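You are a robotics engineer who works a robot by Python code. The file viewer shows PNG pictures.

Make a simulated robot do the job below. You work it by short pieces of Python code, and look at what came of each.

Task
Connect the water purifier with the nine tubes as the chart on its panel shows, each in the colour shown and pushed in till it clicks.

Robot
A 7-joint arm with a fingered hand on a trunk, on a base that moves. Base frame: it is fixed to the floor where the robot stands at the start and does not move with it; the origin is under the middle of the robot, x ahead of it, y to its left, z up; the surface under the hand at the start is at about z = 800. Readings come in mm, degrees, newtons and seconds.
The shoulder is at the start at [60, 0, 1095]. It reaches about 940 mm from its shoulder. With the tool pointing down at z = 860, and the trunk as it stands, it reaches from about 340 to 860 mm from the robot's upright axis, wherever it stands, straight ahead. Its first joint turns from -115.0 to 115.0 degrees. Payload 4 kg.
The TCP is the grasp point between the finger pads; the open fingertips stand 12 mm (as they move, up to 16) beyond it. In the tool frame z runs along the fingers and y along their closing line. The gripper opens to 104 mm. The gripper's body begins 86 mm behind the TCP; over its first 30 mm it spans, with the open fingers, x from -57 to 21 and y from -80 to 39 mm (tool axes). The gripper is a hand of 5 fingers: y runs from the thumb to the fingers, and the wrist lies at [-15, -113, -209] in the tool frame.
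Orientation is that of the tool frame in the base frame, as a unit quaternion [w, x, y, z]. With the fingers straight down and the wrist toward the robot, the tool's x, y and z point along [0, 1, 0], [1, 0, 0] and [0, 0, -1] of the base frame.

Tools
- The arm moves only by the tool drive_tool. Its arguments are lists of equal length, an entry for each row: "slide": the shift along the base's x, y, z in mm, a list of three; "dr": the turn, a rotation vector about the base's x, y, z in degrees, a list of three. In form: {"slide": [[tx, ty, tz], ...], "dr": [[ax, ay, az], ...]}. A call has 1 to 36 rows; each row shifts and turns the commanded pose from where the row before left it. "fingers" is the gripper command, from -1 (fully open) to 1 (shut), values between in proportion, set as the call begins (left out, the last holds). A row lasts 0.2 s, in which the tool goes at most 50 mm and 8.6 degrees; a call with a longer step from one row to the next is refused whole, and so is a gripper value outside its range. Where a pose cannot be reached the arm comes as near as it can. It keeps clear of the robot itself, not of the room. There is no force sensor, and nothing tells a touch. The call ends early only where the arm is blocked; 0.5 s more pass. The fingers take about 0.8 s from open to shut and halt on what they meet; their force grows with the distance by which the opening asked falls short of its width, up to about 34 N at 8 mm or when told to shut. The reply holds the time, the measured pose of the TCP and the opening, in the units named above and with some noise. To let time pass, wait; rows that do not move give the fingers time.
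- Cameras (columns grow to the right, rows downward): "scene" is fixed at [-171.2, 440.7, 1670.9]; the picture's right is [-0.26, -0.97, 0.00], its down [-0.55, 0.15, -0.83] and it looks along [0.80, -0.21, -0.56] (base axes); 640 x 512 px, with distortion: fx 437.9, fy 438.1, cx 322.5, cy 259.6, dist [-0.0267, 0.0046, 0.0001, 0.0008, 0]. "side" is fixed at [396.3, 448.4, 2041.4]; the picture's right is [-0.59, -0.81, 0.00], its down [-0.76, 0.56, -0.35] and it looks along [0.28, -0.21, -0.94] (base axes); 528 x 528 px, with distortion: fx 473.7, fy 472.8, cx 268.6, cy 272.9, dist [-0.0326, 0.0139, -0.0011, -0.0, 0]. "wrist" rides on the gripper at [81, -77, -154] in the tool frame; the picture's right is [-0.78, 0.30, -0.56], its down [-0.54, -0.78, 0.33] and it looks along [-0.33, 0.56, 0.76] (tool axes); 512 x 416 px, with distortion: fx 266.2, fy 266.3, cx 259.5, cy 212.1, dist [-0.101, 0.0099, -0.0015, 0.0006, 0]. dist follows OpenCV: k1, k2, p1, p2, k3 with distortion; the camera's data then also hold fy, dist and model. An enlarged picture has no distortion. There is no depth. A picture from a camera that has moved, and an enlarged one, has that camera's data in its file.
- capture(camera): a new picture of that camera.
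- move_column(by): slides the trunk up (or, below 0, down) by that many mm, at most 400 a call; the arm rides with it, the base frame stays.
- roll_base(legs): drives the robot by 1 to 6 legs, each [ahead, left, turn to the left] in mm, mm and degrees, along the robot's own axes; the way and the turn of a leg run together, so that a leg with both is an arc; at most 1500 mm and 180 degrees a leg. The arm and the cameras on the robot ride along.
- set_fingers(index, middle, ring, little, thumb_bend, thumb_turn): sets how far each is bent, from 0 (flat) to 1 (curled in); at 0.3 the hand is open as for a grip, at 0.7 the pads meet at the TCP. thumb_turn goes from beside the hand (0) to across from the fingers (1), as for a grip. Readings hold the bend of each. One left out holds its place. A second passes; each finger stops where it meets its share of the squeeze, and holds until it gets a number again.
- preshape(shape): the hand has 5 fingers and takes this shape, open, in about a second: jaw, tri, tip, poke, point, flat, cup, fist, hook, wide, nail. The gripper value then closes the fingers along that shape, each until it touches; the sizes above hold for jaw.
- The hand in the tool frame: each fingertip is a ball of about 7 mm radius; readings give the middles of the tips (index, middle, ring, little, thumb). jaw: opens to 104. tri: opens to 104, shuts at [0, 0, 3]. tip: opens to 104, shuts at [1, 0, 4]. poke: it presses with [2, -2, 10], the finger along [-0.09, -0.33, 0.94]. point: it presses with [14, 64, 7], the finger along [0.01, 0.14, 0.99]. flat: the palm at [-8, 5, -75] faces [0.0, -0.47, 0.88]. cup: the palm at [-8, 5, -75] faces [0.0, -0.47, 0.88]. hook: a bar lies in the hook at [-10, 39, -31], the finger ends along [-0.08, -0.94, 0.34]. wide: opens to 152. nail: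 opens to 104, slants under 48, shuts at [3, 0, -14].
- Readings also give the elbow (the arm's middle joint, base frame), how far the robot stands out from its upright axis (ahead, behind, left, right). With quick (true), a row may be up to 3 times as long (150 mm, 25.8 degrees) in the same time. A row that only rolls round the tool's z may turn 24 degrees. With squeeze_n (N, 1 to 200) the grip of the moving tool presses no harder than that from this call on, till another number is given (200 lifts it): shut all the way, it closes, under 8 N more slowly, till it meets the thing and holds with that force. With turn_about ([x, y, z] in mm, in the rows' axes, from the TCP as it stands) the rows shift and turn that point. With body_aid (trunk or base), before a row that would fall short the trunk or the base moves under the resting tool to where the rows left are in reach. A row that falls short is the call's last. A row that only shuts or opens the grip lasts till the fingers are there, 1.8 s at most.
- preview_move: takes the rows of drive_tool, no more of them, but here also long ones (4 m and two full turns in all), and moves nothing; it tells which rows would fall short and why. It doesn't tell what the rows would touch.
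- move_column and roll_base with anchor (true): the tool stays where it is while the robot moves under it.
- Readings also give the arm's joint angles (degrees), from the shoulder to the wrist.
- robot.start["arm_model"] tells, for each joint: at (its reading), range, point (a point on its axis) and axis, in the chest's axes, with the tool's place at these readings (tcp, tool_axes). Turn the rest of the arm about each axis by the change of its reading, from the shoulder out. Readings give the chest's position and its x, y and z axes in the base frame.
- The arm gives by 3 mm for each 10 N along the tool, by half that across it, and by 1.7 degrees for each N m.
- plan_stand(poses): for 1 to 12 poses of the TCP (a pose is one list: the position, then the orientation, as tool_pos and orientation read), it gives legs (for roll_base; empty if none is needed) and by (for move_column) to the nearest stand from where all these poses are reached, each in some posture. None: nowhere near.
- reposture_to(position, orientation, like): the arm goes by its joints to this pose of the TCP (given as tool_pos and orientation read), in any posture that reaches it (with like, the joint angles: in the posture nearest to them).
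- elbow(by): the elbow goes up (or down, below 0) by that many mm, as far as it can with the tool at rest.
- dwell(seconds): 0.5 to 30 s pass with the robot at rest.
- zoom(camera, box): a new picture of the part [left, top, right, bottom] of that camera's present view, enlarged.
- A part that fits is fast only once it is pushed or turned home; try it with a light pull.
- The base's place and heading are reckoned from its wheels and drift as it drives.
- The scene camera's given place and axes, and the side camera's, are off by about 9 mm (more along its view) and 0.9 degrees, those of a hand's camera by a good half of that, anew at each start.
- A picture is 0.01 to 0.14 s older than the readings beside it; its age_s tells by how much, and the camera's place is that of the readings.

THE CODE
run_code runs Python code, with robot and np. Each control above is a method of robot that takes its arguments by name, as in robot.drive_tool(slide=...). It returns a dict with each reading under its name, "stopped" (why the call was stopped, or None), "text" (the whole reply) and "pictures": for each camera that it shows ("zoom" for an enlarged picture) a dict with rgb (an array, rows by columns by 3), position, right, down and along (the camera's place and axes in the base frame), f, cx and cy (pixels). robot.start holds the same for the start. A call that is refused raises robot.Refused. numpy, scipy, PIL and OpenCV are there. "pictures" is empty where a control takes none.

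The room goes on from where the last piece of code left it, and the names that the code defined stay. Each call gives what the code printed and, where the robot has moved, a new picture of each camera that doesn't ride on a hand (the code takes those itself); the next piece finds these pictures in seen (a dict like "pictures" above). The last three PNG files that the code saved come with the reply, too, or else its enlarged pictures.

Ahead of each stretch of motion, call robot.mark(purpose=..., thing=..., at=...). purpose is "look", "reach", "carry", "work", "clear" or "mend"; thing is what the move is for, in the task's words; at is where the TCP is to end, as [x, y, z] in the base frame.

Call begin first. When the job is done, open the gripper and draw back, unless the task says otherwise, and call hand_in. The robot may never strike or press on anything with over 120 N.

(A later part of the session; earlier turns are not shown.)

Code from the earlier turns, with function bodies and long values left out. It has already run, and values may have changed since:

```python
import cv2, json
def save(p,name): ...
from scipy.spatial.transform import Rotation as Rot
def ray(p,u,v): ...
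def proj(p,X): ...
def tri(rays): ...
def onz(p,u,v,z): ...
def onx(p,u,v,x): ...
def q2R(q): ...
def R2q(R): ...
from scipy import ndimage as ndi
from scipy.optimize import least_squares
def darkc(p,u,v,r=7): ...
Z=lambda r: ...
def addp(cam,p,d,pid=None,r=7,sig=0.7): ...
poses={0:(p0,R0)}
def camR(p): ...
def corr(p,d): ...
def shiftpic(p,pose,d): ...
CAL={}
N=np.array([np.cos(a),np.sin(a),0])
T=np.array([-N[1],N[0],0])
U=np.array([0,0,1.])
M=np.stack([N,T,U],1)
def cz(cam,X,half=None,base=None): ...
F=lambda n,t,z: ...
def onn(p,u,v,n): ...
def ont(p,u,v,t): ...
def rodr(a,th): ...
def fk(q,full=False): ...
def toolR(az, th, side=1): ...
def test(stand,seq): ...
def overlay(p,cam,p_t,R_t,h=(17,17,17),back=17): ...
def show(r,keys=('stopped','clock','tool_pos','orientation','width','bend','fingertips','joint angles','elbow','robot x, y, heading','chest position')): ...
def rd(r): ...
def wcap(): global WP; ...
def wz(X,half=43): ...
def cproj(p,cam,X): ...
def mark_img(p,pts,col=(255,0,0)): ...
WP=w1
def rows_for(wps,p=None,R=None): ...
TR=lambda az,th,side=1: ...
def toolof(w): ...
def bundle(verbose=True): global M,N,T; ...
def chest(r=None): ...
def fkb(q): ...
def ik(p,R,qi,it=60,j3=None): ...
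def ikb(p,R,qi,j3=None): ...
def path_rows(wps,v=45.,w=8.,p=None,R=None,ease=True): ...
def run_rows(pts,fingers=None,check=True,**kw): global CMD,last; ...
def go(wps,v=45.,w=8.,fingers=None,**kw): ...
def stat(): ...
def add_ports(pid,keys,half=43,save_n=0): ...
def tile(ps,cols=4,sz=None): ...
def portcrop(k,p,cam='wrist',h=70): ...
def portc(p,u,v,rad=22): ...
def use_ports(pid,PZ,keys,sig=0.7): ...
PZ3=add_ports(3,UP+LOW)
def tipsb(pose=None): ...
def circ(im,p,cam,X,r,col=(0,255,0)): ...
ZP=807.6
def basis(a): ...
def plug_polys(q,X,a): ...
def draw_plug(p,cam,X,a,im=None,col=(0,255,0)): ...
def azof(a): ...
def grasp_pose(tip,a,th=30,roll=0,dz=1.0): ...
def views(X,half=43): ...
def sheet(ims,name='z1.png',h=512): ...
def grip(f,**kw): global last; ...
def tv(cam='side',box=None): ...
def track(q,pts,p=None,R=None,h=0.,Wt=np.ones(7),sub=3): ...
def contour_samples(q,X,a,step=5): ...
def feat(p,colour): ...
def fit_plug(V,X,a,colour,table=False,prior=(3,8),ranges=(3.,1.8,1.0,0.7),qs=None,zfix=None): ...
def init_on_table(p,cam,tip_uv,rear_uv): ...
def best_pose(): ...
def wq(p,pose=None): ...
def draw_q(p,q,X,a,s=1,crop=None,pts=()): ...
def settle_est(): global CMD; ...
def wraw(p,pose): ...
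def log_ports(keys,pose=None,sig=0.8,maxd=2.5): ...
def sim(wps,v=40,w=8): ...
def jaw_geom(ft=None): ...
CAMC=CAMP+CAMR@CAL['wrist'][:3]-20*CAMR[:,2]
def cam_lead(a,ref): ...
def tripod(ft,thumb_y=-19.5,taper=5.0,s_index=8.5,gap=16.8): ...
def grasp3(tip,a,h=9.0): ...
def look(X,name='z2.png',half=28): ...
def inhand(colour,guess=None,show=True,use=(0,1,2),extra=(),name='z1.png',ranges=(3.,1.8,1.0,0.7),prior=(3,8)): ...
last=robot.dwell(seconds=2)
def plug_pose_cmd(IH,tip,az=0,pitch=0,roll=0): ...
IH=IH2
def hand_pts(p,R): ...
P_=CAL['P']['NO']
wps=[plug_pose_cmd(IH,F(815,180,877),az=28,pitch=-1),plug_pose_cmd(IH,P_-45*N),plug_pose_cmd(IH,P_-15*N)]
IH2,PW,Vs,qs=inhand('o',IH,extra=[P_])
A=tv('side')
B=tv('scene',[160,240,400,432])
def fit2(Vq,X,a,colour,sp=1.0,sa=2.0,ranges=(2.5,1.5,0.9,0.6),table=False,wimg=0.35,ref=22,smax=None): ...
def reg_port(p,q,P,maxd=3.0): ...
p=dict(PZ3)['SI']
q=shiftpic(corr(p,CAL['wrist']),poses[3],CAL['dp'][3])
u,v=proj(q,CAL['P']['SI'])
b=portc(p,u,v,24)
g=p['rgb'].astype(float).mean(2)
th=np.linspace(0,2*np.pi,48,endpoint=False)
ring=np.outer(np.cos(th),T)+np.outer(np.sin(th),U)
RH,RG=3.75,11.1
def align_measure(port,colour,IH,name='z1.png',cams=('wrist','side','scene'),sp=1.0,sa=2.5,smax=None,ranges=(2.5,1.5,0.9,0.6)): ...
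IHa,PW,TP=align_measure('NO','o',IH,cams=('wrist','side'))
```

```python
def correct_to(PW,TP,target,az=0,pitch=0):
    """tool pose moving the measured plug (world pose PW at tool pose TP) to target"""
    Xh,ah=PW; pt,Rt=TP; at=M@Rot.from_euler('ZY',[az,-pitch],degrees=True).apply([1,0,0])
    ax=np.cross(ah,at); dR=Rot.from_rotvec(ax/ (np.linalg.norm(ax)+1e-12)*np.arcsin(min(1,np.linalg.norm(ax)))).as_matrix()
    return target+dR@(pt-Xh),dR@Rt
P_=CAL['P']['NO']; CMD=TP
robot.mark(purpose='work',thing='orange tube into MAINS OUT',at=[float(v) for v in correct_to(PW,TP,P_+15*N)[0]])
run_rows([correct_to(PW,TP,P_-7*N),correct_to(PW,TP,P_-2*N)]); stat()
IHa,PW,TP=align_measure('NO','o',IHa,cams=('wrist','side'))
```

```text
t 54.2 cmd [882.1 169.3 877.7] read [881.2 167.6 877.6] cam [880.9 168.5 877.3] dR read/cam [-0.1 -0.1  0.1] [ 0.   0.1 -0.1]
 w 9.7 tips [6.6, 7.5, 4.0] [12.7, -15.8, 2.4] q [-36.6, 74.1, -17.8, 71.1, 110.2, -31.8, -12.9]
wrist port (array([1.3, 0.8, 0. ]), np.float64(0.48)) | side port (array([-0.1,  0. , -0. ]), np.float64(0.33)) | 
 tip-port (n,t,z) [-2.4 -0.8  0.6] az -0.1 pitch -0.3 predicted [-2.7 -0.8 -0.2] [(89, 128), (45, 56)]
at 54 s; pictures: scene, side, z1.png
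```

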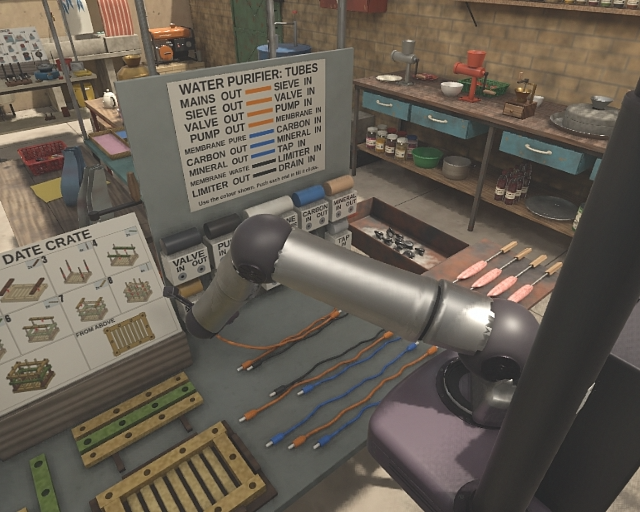

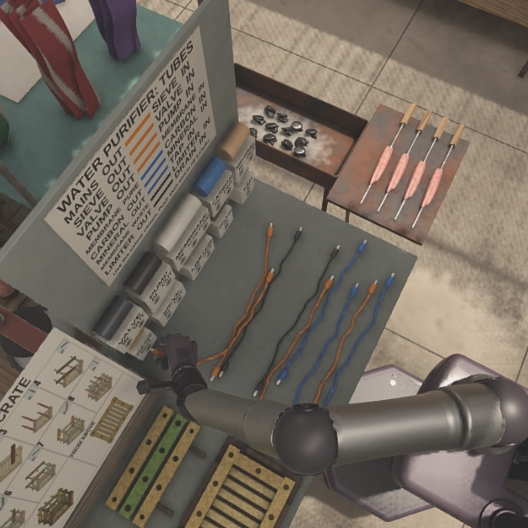

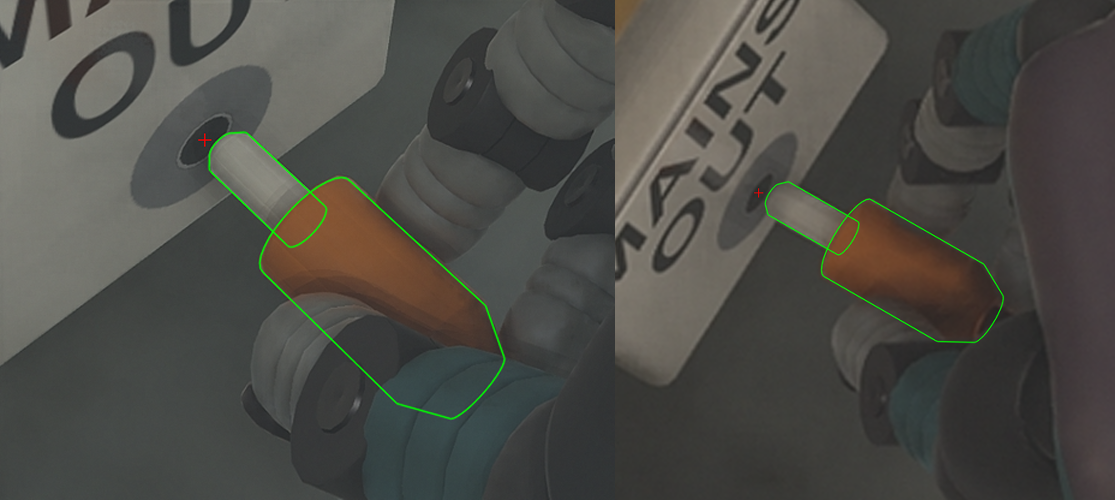

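```python
CMD=TP
run_rows([correct_to(PW,TP,P_+d*N) for d in (-1,3,8)]); stat(); print(last['fingertips'])
IHb,PWb,TPb=align_measure('NO','o',IHa,cams=('wrist','side'),smax=1)
```

```text
t 55.2 cmd [891.8 169.2 876.8] read [889.9 169.6 876.5] cam [889.2 170.2 876.9] dR read/cam [-0.1  0.2  0.1] [ 0.1  0.4 -0.3]
 w 9.7 tips [6.6, 7.5, 4.0] [12.7, -15.8, 2.4] q [-35.4, 74.9, -16.6, 68.8, 110.9, -32.7, -15.0]
[[6.6, 7.5, 4.0], [-9.9, -3.5, -6.1], [-23.5, -13.8, -52.9], [-34.1, -13.3, -59.9], [12.7, -15.8, 2.4]]
wrist port (array([ 0.4,  0.7, -0.3]), np.float64(0.23)) | side port None | 
 tip-port (n,t,z) [ 5.5  0.2 -0.5] az 0.0 pitch -0.4 predicted [ 6.5  0.4 -0.2] [(51, 90)]
at 55 s; pictures: scene, side, z1.png
```

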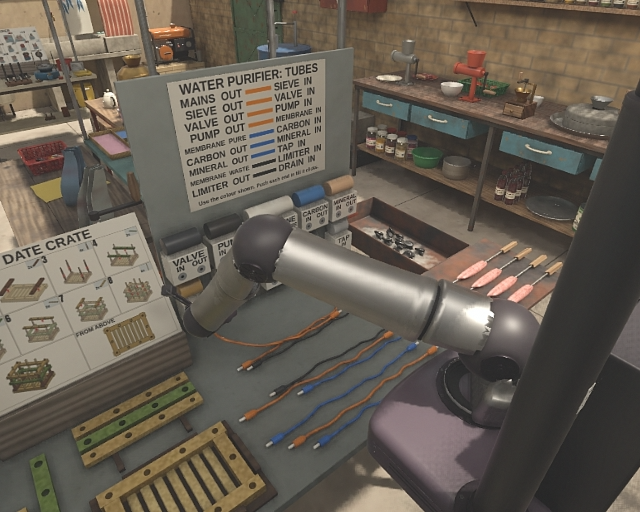

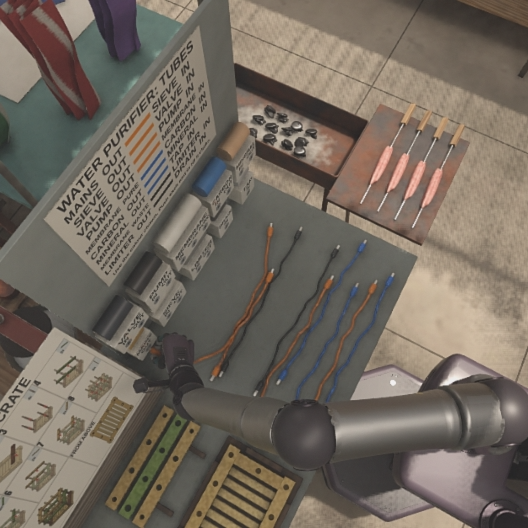

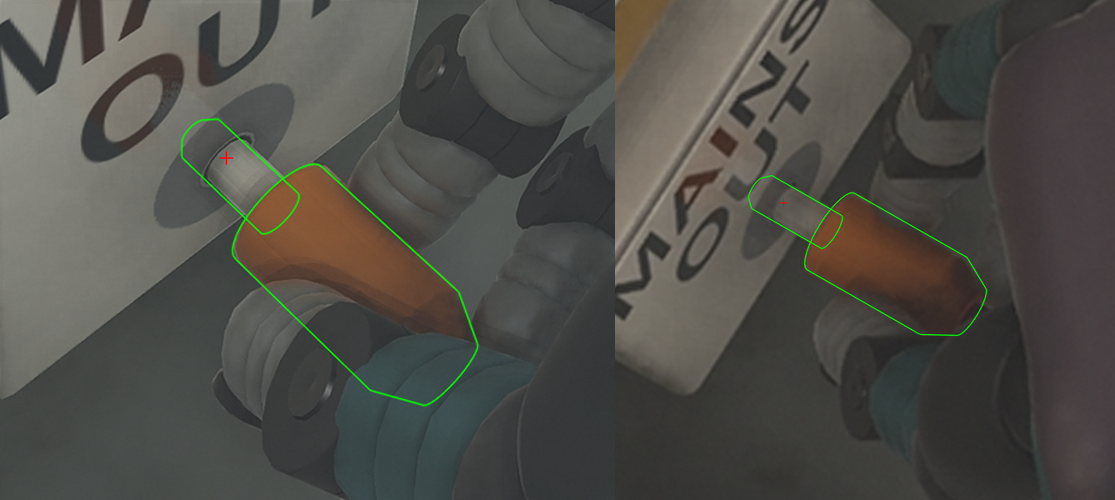

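```python
run_rows([correct_to(PW,TP,P_+d*N) for d in (12,15.5,18)]); stat(); print(last['fingertips'])
def depth_measure(port,colour,IH,name='z1.png',scene=False):
    P_=CAL['P'][port]; pc,Rc=toolof(WP); pr,Rr=rd(last); pt=(pc+pr)/2; Rt=Rot.from_matrix(np.array([Rc,Rr])).mean().as_matrix()
    X=pt+Rt@IH[0]; a=Rt@IH[1]; c=P_-12*N
    p=wz(c,43); q=wq(p,(pt,Rt))
    Xh,ah,inf=fit2([(p,q)],X,a,colour,1.5,3,smax=1,ranges=(3,1.8,1,.6))
    print(' depth: tip-port',(Xh-P_)@M,'az %.1f pitch %.1f'%(azof(ah),np.degrees(np.arcsin(ah[2]))),'hand says',(X-P_)@M,inf)
    p2=cz('side',c); ims=[p['rgb'],draw_q(p2,corr(p2,CAL['side']),None,None,4,(c,65))]
    if scene: p3=cz('scene',c); ims.append(draw_q(p3,corr(p3,CAL['scene']),None,None,4,(c,65)))
    sheet(ims,name,h=520); return Xh,ah
depth_measure('NO','o',IHa)
```

```text
t 56.5 cmd [901.8 169.2 876.8] read [898.4 169.2 876.4] cam [898.7 170.4 876.7] dR read/cam [ 0.   0.4 -0.1] [ 0.   0.5 -0.2]
 w 9.6 tips [6.6, 7.5, 4.0] [10.3, -15.9, 3.1] q [-34.1, 75.7, -15.6, 66.3, 111.6, -33.5, -17.2]
[[6.6, 7.5, 4.0], [-9.1, 6.9, 0.6], [-23.5, -13.8, -52.9], [-34.1, -13.3, -59.9], [10.3, -15.9, 3.1]]
 depth: tip-port [11.  -0.3 -0.6] az 1.4 pitch 0.6 hand says [14.7  0.5 -0.5] [(55, 90)]
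at 56 s; pictures: scene, side, z1.png
```

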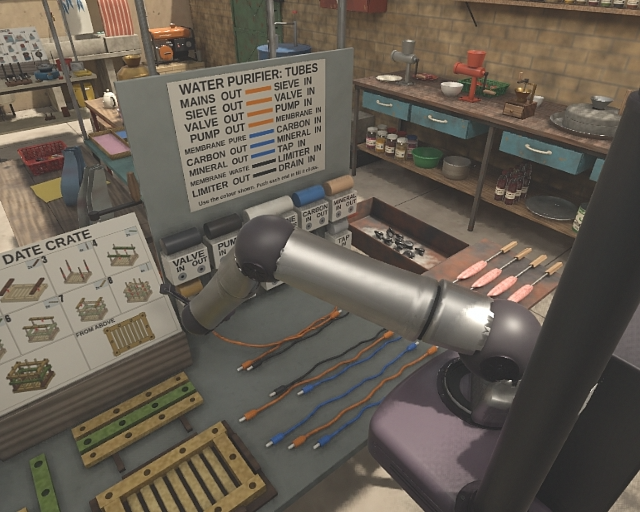

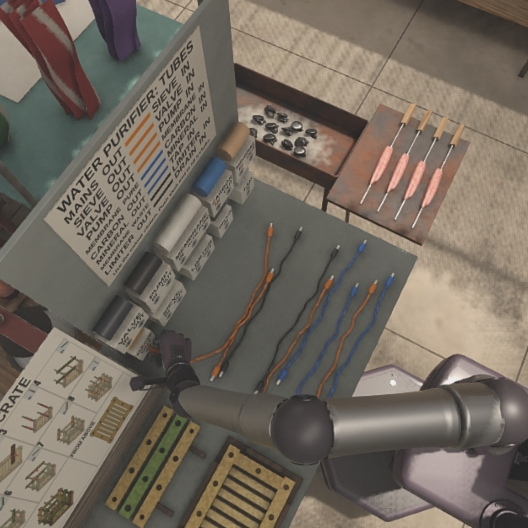

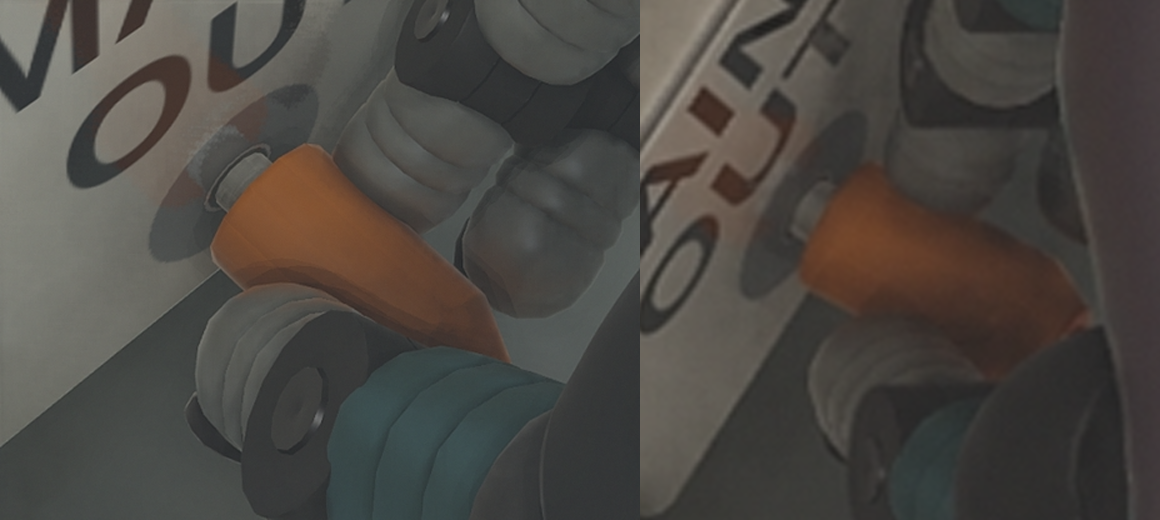

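```python
run_rows([correct_to(PW,TP,P_+d*N) for d in (14,11,9)]); stat(); print(last['fingertips'])
depth_measure('NO','o',(IHa[0]-2*IHa[1],IHa[1]))
```

```text
t 57.5 cmd [892.8 169.2 876.8] read [894.5 170.4 877.2] cam [894.9 170.6 877.4] dR read/cam [ 0.1  0.1 -0.1] [ 0.1  0.1 -0.3]
 w 9.8 tips [5.4, 10.4, 5.8] [11.6, -13.8, 2.2] q [-35.0, 75.0, -16.2, 68.0, 110.8, -33.1, -15.3]
[[5.4, 10.4, 5.8], [-10.3, 1.6, -1.7], [-23.5, -13.8, -52.9], [-34.1, -13.3, -59.9], [11.6, -13.8, 2.2]]
 depth: tip-port [10.1 -0.3  1.6] az 0.6 pitch -0.1 hand says [8.9 1.2 0.4] [(54, 90)]
at 58 s; pictures: scene, side, z1.png
```

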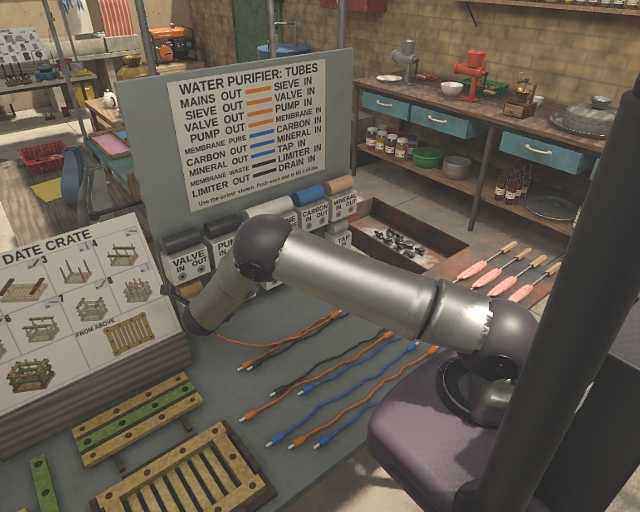

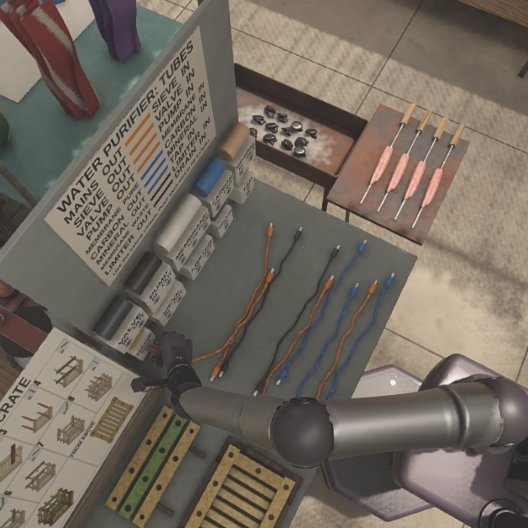

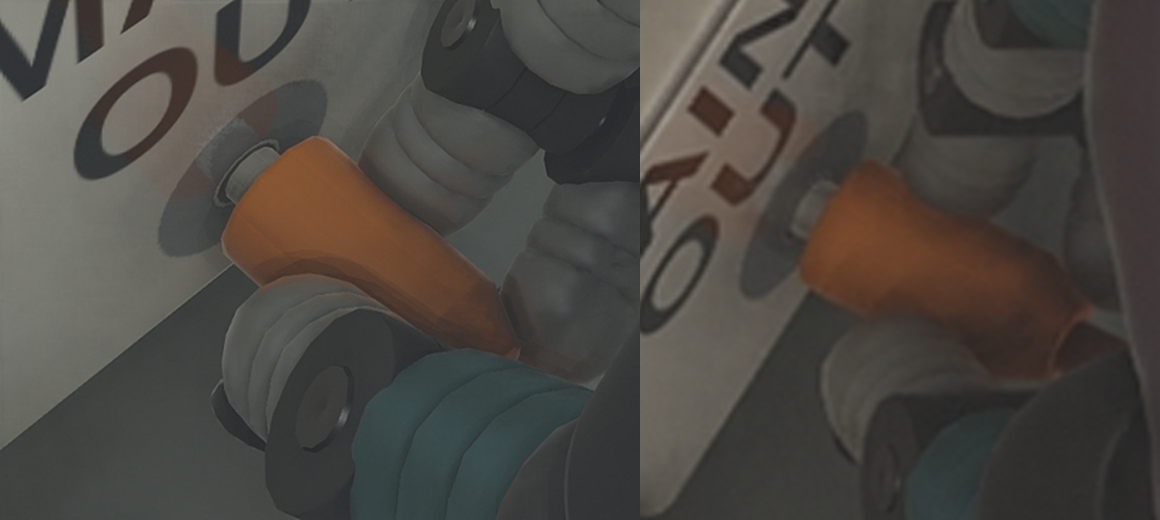

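```python
ref_side=cz('side',P_-12*N)
run_rows([correct_to(PW,TP,P_+11*N)],squeeze_n=200)
last=robot.set_fingers(thumb_bend=0.85,index=0.74); print(last['bend'],last['fingertips'])
run_rows([correct_to(PW,TP,P_+d*N) for d in (14,17,19.5)]); stat(); print(last['fingertips'])
depth_measure('NO','o',(IHa[0]-2*IHa[1],IHa[1]))
new_side=cz('side',P_-12*N); q=corr(ref_side,CAL['side'])
sheet([draw_q(ref_side,q,None,None,6,(P_-12*N,45)),draw_q(new_side,q,None,None,6,(P_-12*N,45))],'z2.png',h=540)
```

```text
[0.7, 0.74, 0.94, 0.96, 0.69, 0.95] [[4.4, 8.2, 2.9], [-9.6, -2.9, -4.2], [-23.5, -13.8, -52.9], [-34.1, -13.3, -59.9], [13.4, -13.7, 3.6]]
t 61.1 cmd [903.3 169.2 876.8] read [898.4 171.2 879. ] cam [899.4 171.  878.9] dR read/cam [0.2 0.2 0. ] [ 0.1  0.3 -0.1]
 w 7.0 tips [4.8, 7.0, 2.7] [10.7, -15.4, 4.5] q [-33.8, 75.5, -15.2, 66.2, 111.2, -33.6, -17.4]
[[4.8, 7.0, 2.7], [-10.7, 2.5, 0.6], [-23.5, -13.8, -52.9], [-34.1, -13.3, -59.9], [10.7, -15.4, 4.5]]
 depth: tip-port [10.6  1.   1.7] az 0.3 pitch 0.7 hand says [13.1  1.9  2. ] [(32, 90)]
at 61 s; pictures: scene, side, z1.png, z2.png
```

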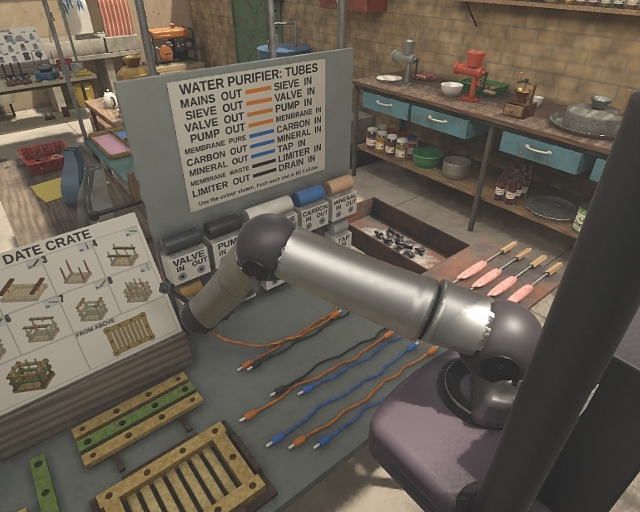

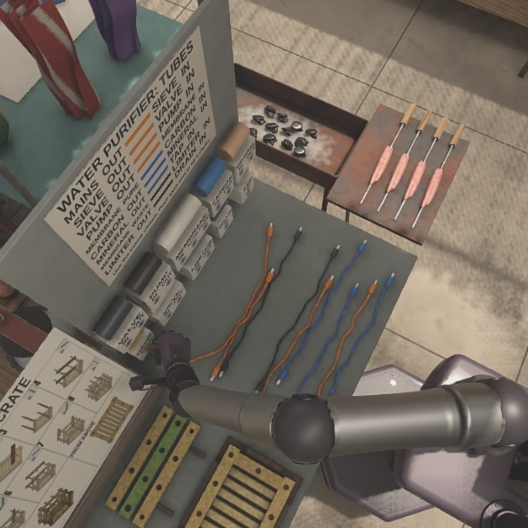

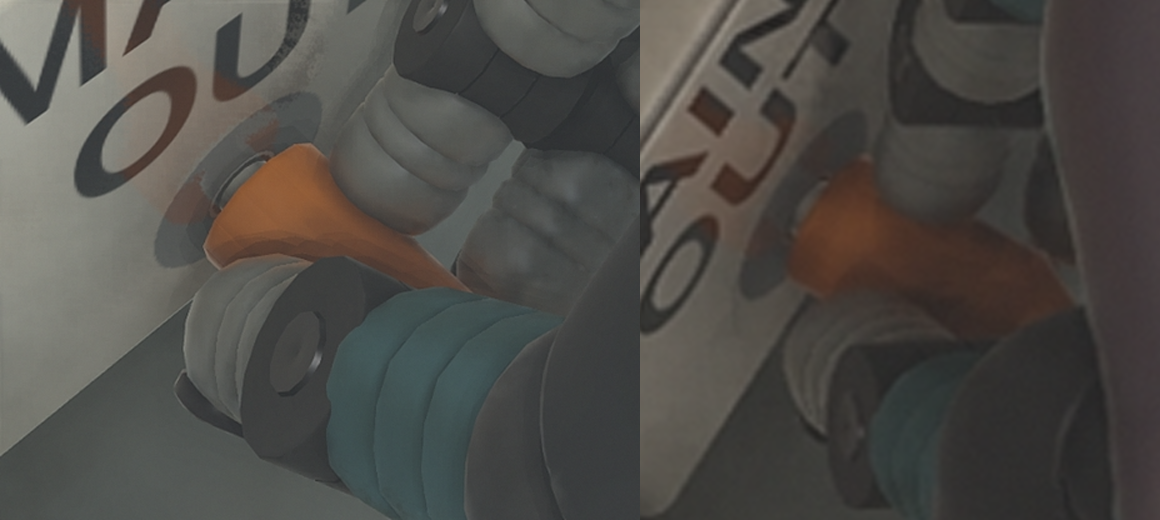

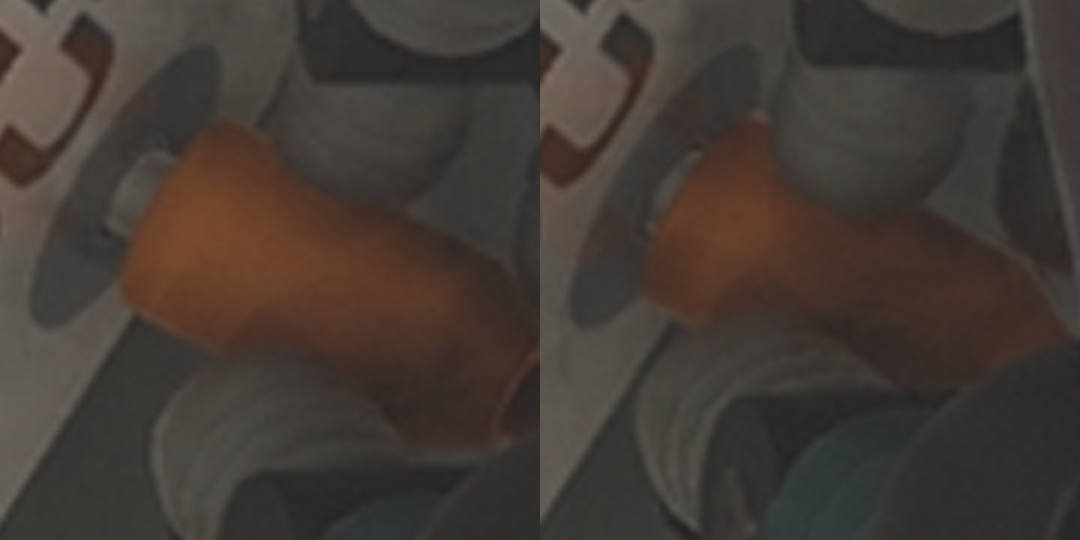

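```python
run_rows([correct_to(PW,TP,P_+15*N)])
last=robot.set_fingers(thumb_bend=0.56,index=0.64,middle=0.68); print(last['bend'],last['fingertips']); stat()
depth_measure('NO','o',(IHa[0]-2*IHa[1],IHa[1]))
new2=cz('side',P_-12*N)
sheet([draw_q(p,q,None,None,6,(P_-12*N,45)) for p in (ref_side,new_side,new2)],'z2.png',h=540)
```

```text
[0.64, 0.69, 0.94, 0.96, 0.56, 0.96] [[5.7, 16.2, 4.1], [-11.4, 9.1, 2.7], [-23.5, -13.8, -52.9], [-34.1, -13.3, -59.9], [8.4, -28.0, 2.6]]
t 63.5 cmd [898.8 169.2 876.8] read [897.2 171.5 877.8] cam [898.  171.7 877.7] dR read/cam [ 0.   0.2 -0. ] [ 0.   0.2 -0.2]
 w 28.6 tips [5.7, 16.2, 4.1] [8.4, -28.0, 2.6] q [-34.2, 75.4, -15.4, 66.8, 110.9, -33.5, -16.5]
 depth: tip-port [11.3  0.5  1.3] az -0.3 pitch 0.8 hand says [11.9  2.3  0.8] [(84, 90)]
at 63 s; pictures: scene, side, z1.png, z2.png
```

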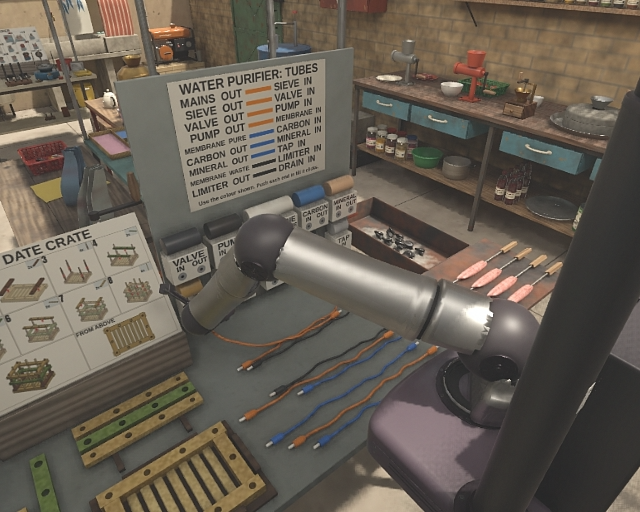

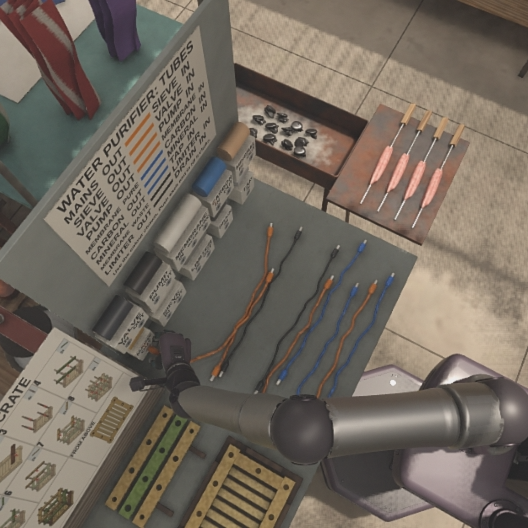

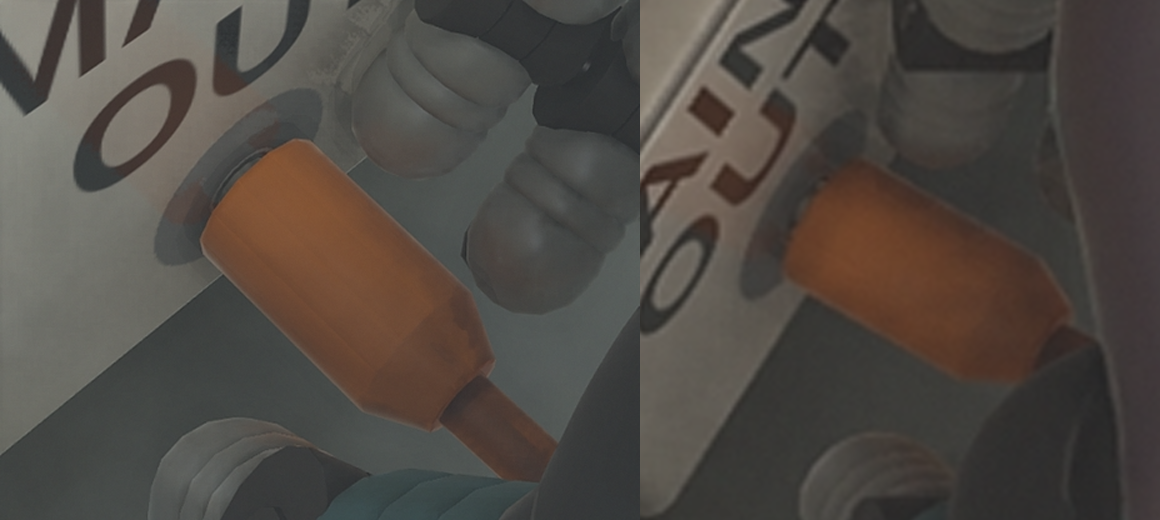

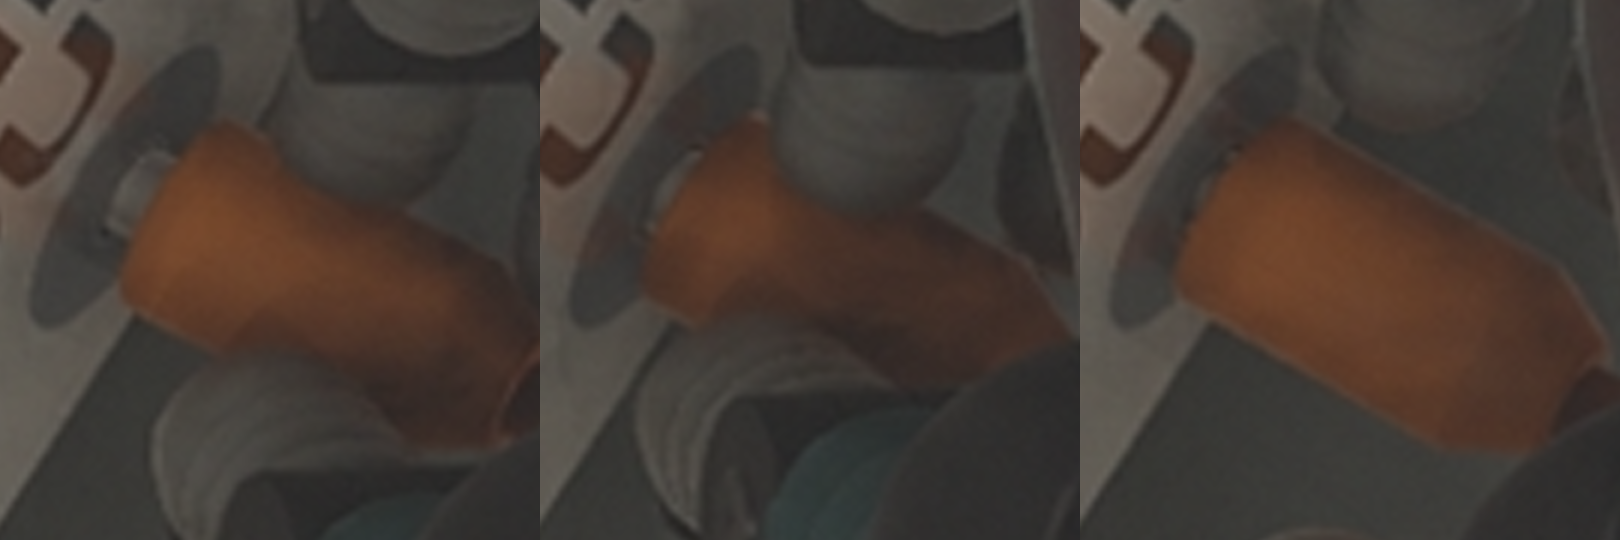

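```python
def side_depth(p,port,colour,cam='side',q=None,d0=12,draw=False):
    """depth of a plug sitting on the port's axis, from the sleeve outline"""
    P_=CAL['P'][port]; q=q or corr(p,CAL[cam])
    X,a,inf=fit2([(p,q)],P_+d0*N,N,colour,sp=np.array([2.,2.,0.05]),sa=2,smax=1,ranges=(2.5,1.5,1,.8))
    return (X-P_)@M,round(azof(a),1),inf,X,a
for p in (ref_side,new_side,new2): print(side_depth(p,'NO','o')[:3])
p=wz(P_-12*N); q0_=wq(p)
th=np.linspace(0,2*np.pi,60); ring=np.outer(np.cos(th),T)+np.outer(np.sin(th),U)
q2,inf=reg_port(p,q0_,P_); print(inf)
r=side_depth(p,'NO','o',q=q2); print(r[:3])
im=draw_q(p,q2,r[3],r[4],2)
for rr in (RG,RH): cv2.polylines(im,[(((proj(q2,P_+rr*ring)+.5)*2-.5)*16).astype(np.int32)],True,(255,255,0),1,cv2.LINE_AA,4)
save(im,'z1.png')
```

```text
(array([11.2, -0.6, -0. ]), 0.4, [(27, 39)])
(array([12.3, -0.2, -0. ]), -0.0, [(20, 39)])
(array([12.9,  0.2, -0.1]), 0.4, [(38, 39)])
None
(array([11.9, -0.6,  0.1]), -0.3, [(84, 90)])
at 63 s; pictures: z1.png
```

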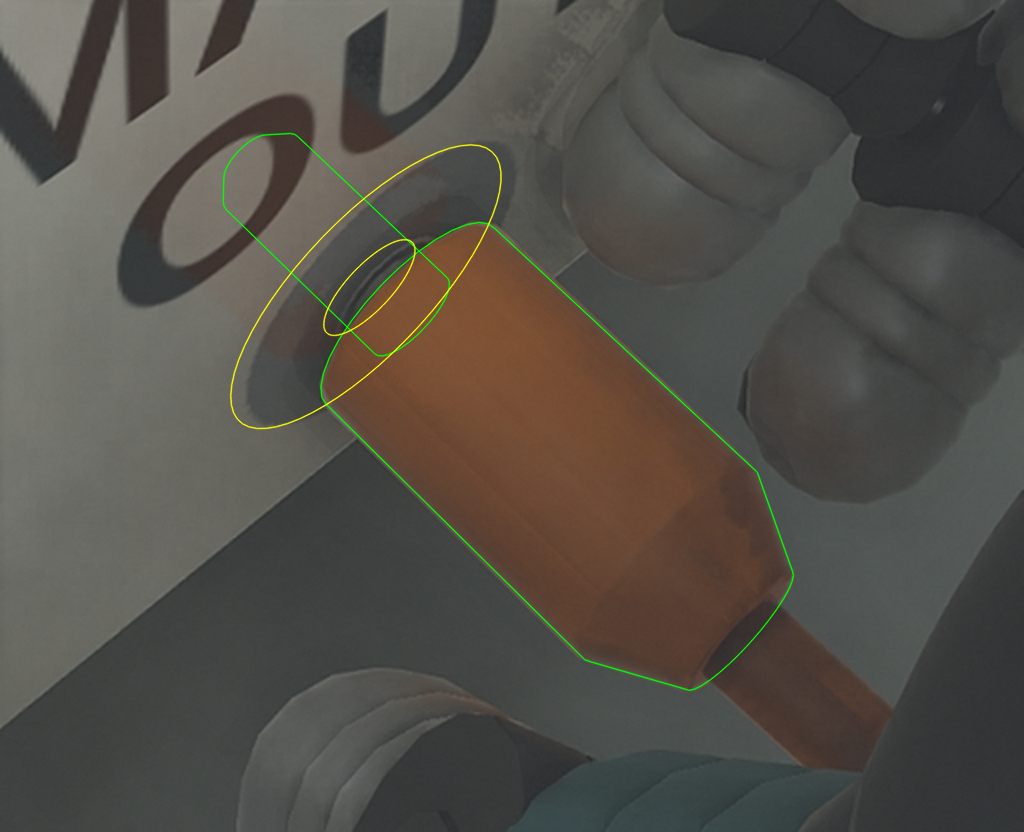

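```python
def tips_rel(P_,pose=None):
    p,R=pose or best_pose(); ft=p+np.array(last['fingertips'])@R.T
    print('index',(ft[0]-P_)@M,'middle',(ft[1]-P_)@M,'thumb',(ft[4]-P_)@M)
def meas_pose():
    pc,Rc=toolof(WP); pr,Rr=rd(last); return (pc+pr)/2,Rot.from_matrix(np.array([Rc,Rr])).mean().as_matrix()
pm_=meas_pose(); tips_rel(P_,pm_)
ftc=np.array([[5.8,6.6,4.1],[12.7,-15.8,2.6]]); print([((pm_[0]+pm_[1]@f-P_)@M) for f in ftc])
```

```text
index [ -7.9 -17.1   3.9] middle [-24.5 -18.4  -4.2] thumb [-26.1  23.2   1.5]
[array([-12. ,  -8.5,   2.9]), array([-17.5,  14.2,   5. ])]
at 63 s; pictures: none, as the robot has not moved
```

```python
CMD=best_pose(); CMD=(pm_[0]*0.67+CMD[0]*0.33,CMD[1]); base=CMD[0]+M@np.array([-9.5,-2.0,-4.0]); Rk=CMD[1]
run_rows([((CMD[0]+base)/2,Rk),(base,Rk)])
last=robot.set_fingers(thumb_bend=0.85,index=0.74); wcap(); tips_rel(P_,meas_pose())
run_rows([(base+d*N,Rk) for d in (3,6,8)]); stat(); tips_rel(P_,meas_pose())
s1=cz('side',P_-12*N); print(side_depth(s1,'NO','o')[:3]); w_1=wz(P_-12*N)
run_rows([(base+d*N,Rk) for d in (3,)])
last=robot.set_fingers(thumb_bend=0.52,index=0.64); stat()
s2=cz('side',P_-12*N); print(side_depth(s2,'NO','o')[:3])
sheet([draw_q(p,q,None,None,6,(P_-12*N,45)) for p in (new2,s1,s2)],'z2.png',h=540); save(w_1,'z1.png')
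```

```text
index [-22.2 -12.1  -4.3] middle [-38.3 -15.6 -12.8] thumb [-31.5   6.3  -1.1]
t 66.7 cmd [896.3 169.3 873.7] read [886.1 174.7 868.9] cam [887.1 175.4 868.9] dR read/cam [0.1 0.5 0.1] [ 0.1  0.5 -0.1]
 w 6.5 tips [6.4, 14.1, 3.6] [8.2, -7.0, -0.8] q [-35.6, 76.2, -16.8, 67.7, 112.1, -32.4, -15.7]
index [-19.5 -11.5  -4.5] middle [-35.5 -15.  -13. ] thumb [-29.6   7.5  -2.1]
(array([13.4, -1.2, -0.1]), 0.4, [(30, 39)])
t 68.2 cmd [891.3 169.3 873.7] read [892.6 167.5 872.9] cam [892.4 168.5 873.1] dR read/cam [0.  0.1 0.1] [ 0.   0.1 -0.2]
 w 33.2 tips [6.4, 14.1, 3.6] [10.6, -34.5, 2.9] q [-35.6, 75.7, -17.6, 68.1, 111.6, -32.0, -15.0]
(array([13.4, -0.3, -0.1]), 0.7, [(36, 39)])
at 68 s; pictures: scene, side, z2.png, z1.png
```

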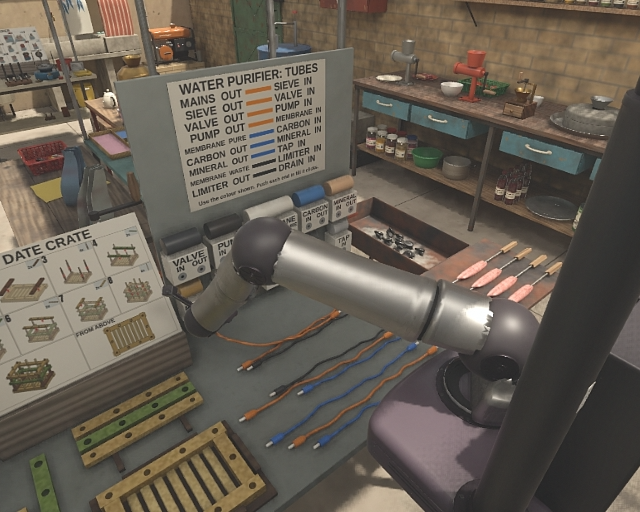

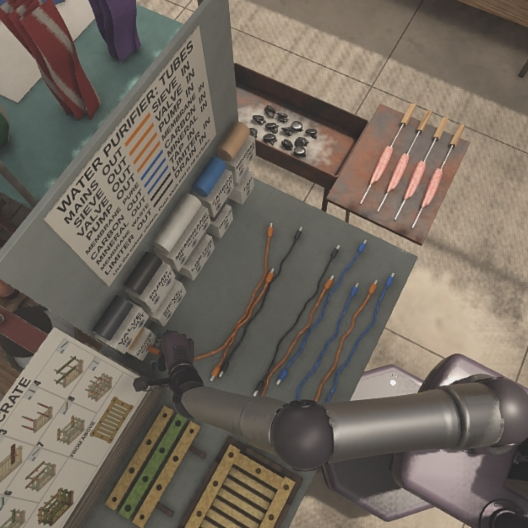

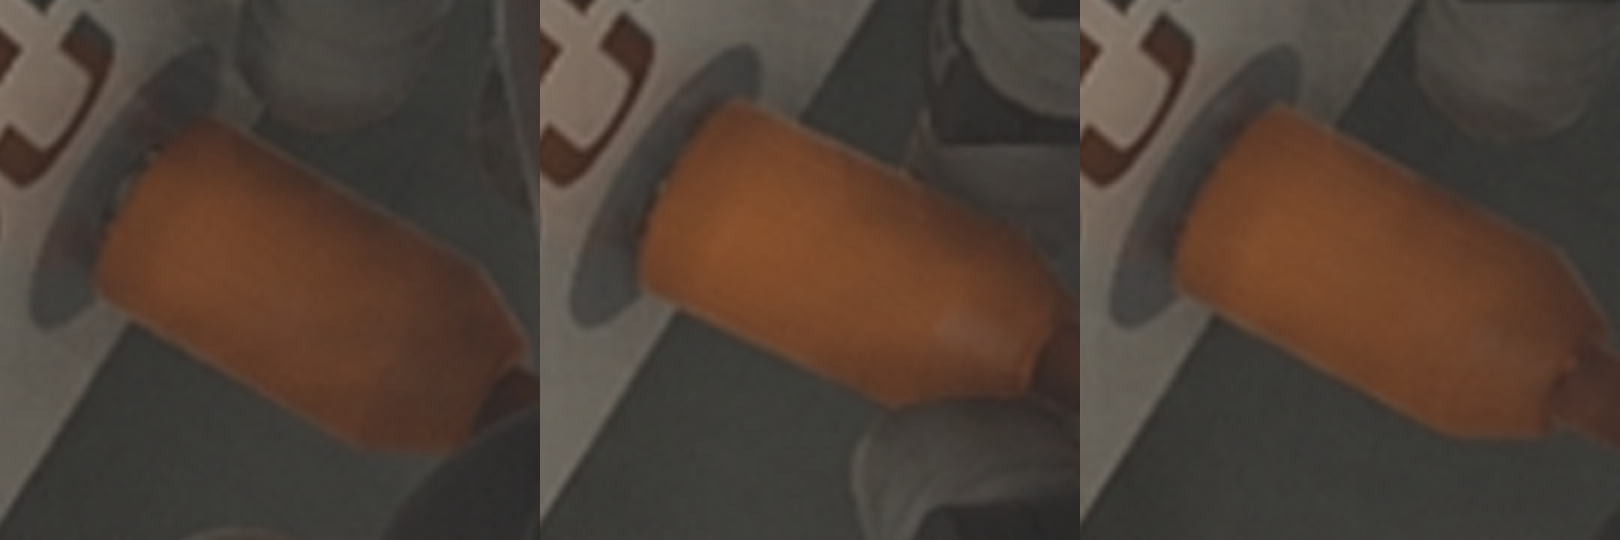

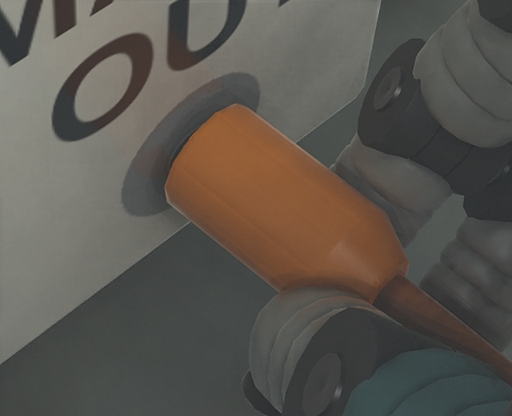

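```python
A=cz('side',F(775,-120,808)); B=cz('scene',F(775,-120,808)); sheet([A['rgb'],B['rgb']],h=800)
```

```text
at 68 s; pictures: z1.png
```

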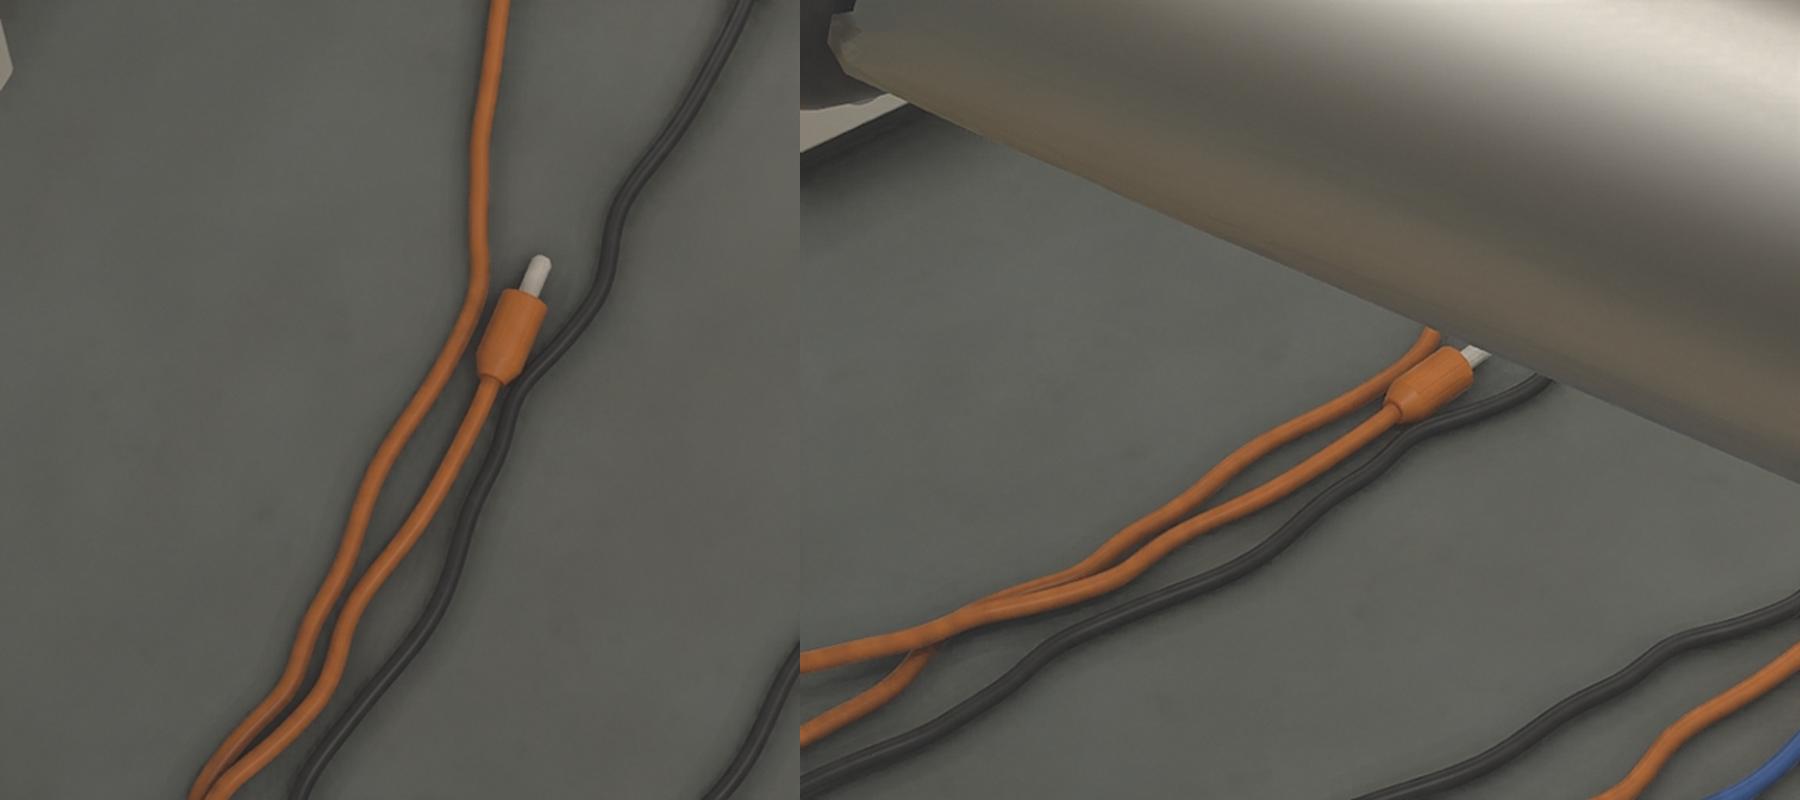

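```python
def ortho(p,q,c,half=100,s=4,z=805):
    """top view, n up, t to the left; c=(n,t)"""
    k=int(2*half*s); j,i=np.meshgrid(np.arange(k),np.arange(k))
    Pw=np.stack([c[0]+half-i/s,c[1]+half-j/s,np.full(i.shape,float(z))],-1).reshape(-1,3)@M.T
    uv=proj(q,Pw).reshape(k,k,2).astype(np.float32)
    im=cv2.remap(p['rgb'],uv[...,0],uv[...,1],cv2.INTER_CUBIC)
    f=lambda X:(int(round((c[1]+half-X@T)*s)),int(round((c[0]+half-X@N)*s)))
    st=50 if half>90 else 20
    for n in range(int(np.ceil((c[0]-half)/st))*st,int(c[0]+half),st):
        y=f(F(n,0,0))[1]; cv2.line(im,(0,y),(8,y),(255,255,0),1); cv2.putText(im,str(n),(10,y+4),0,.4,(255,255,0),1)
    for t in range(int(np.ceil((c[1]-half)/st))*st,int(c[1]+half),st):
        x=f(F(0,t,0))[0]; cv2.line(im,(x,0),(x,8),(255,255,0),1); cv2.putText(im,str(t),(x-12,22),0,.4,(255,255,0),1)
    return im,f
def foot(im,f,pose,ft,s=4,col=(0,255,0)):
    p,R=pose
    for v,r in ((ft[0],7),(ft[1],7),(ft[4],8.5)): cv2.circle(im,f(p+R@v),int(r*s),col,1,cv2.LINE_AA)
qA=corr(A,CAL['side']); k=528/800
Xg,ag=init_on_table(A,'side',(542*k,258*k),(493*k,380*k)); Xg,ag,inf=fit2([(A,qA)],Xg,ag,'o',3,8,table=True); print(Xg@M,azof(ag),inf)
FTG=np.array([[5.8,6.6,4.1],[-9.6,-2.5,-4.3],[-23.5,-13.8,-52.9],[-34.1,-13.3,-59.9],[10.0,-32.,3.0]])
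def tripod(ft,thumb=(12.7,-15.8,2.6),taper=2.0,s_index=10.5,gap=16.0,thumb_up=0.8):
    I,Mi=ft[0],ft[1]; Th=np.array(thumb)+[-.4*thumb_up,0,.9*thumb_up]
    l=(I-Mi)/np.linalg.norm(I-Mi); up=np.cross(l,Th-I); up/=np.linalg.norm(up)
    if up[2]>0: up=-up
    lf=np.cross(up,l); a=np.cos(np.radians(taper))*l+np.sin(np.radians(taper))*lf; lf=np.cross(up,a)
    return np.stack([a,lf,up],1),I+lf*gap+a*(15.1+s_index)
GB,GT=tripod(FTG); print(GB*100,GT,[(v-GT)@GB for v in FTG], (np.array([-15,-113,-209])-GT)@GB,(CAMC-GT)@GB)
gp,gR=grasp3(Xg,ag,h=8.6)
im,f=ortho(A,qA,(Xg@N,Xg@T-10),100,4)
foot(im,f,(gp,gR),FTG); foot(im,f,(gp+65*ag+6*N,gR),FTG,col=(255,0,255)); save(im,'z1.png'); print(hand_pts(gp,gR))
```

```text
[ 759.1 -181.9  807.6] -82.93766112797319 [(48, 50)]
[[ 79.6  45.2  40.4]
 [ 43.  -89.   15. ]
 [ 42.7   5.4 -90.3]] [33.4  3.4 15.9] [array([-25.6, -16. ,  -0. ]), array([-45.3, -15.3,  -0. ]), array([-82. , -14.2,  36.6]), array([-93.2, -19.8,  38.7]), array([-39.3,  20.2,  -3.1])] [-184.6   69.6  166. ] [-74.7  91.9 174.1]
{'cam': array([841., -96., 983.]), 'wrist': array([805.,  10., 975.]), 'thumbbase': array([776., -99., 878.]), 'flange': array([770., -55., 897.]), 'knuckle': array([ 712., -145.,  878.])}
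at 68 s; pictures: z1.png
```

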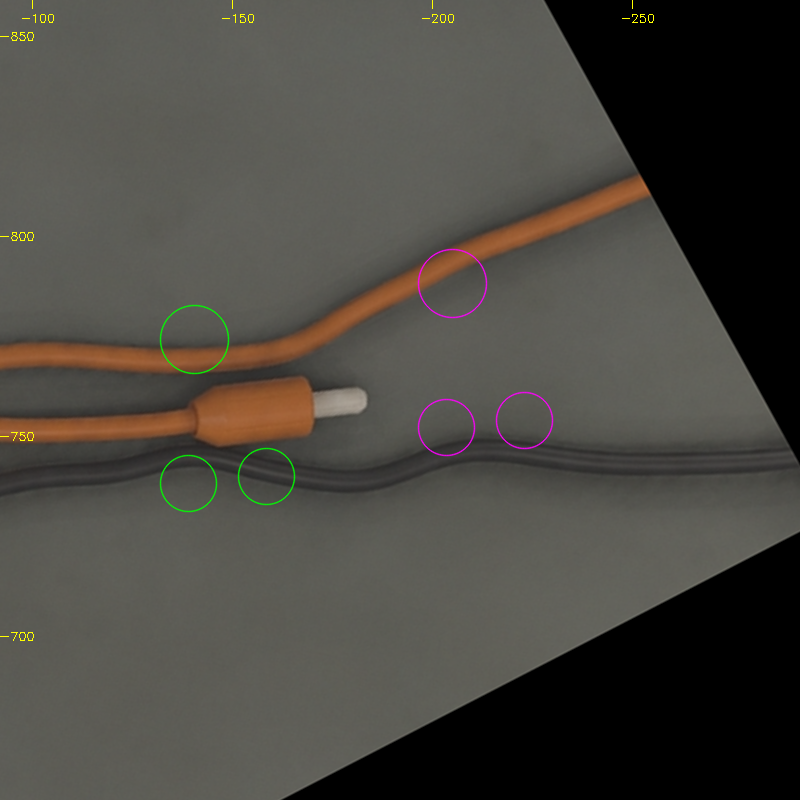

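```python
GB,GT=tripod(FTG,s_index=9.5,gap=15.5)
def grasp3(tip,a,h=8.6,roll=0.):
    a=np.array([a[0],a[1],0]); a/=np.linalg.norm(a); R=Rot.from_rotvec(np.radians(roll)*a).as_matrix()@np.stack([a,np.cross(U,a),U],1)@GB.T
    piv=GT-GB[:,1]*15.5     # roll about the index/middle line
    return np.array([tip[0],tip[1],800+h])-15.5*np.cross(U,a)-R@piv,R
gp,gR=grasp3(Xg,ag); gp2,gR2=grasp3(Xg,ag,roll=6)
print([((gp2+gR2@v)@M) for v in FTG[[0,1,4]]])
settle_est(); p_,R_=CMD
land=gp2+88*ag+7*N
wps=[(p_+25*U-12*N,R_),(p_+55*U-60*N-25*T,R_),(land+45*U,gR2)]; Q=sim(wps,40,8); print(Q[::3].round())
```

```text
[array([ 740.7, -159.4,  808.6]), array([ 739. , -139.7,  808.7]), array([ 775.1, -141.3,  809.3])]
end q [ -0.  80. -16.  57. 150. -67. -12.] min|J6| 28.0 margin [ 70.  75. 124.  55.  14.  48. 157.] maxstep 9.0
[[-36.  73. -18.  71. 112. -32. -15.]
 [-41.  63. -21.  88. 113. -33.  -7.]
 [-33.  63. -17.  87. 127. -45.  -7.]
 [-22.  66. -16.  81. 138. -54.  -8.]
 [ -8.  74. -16.  68. 147. -61. -10.]]
at 68 s; pictures: none, as the robot has not moved
```

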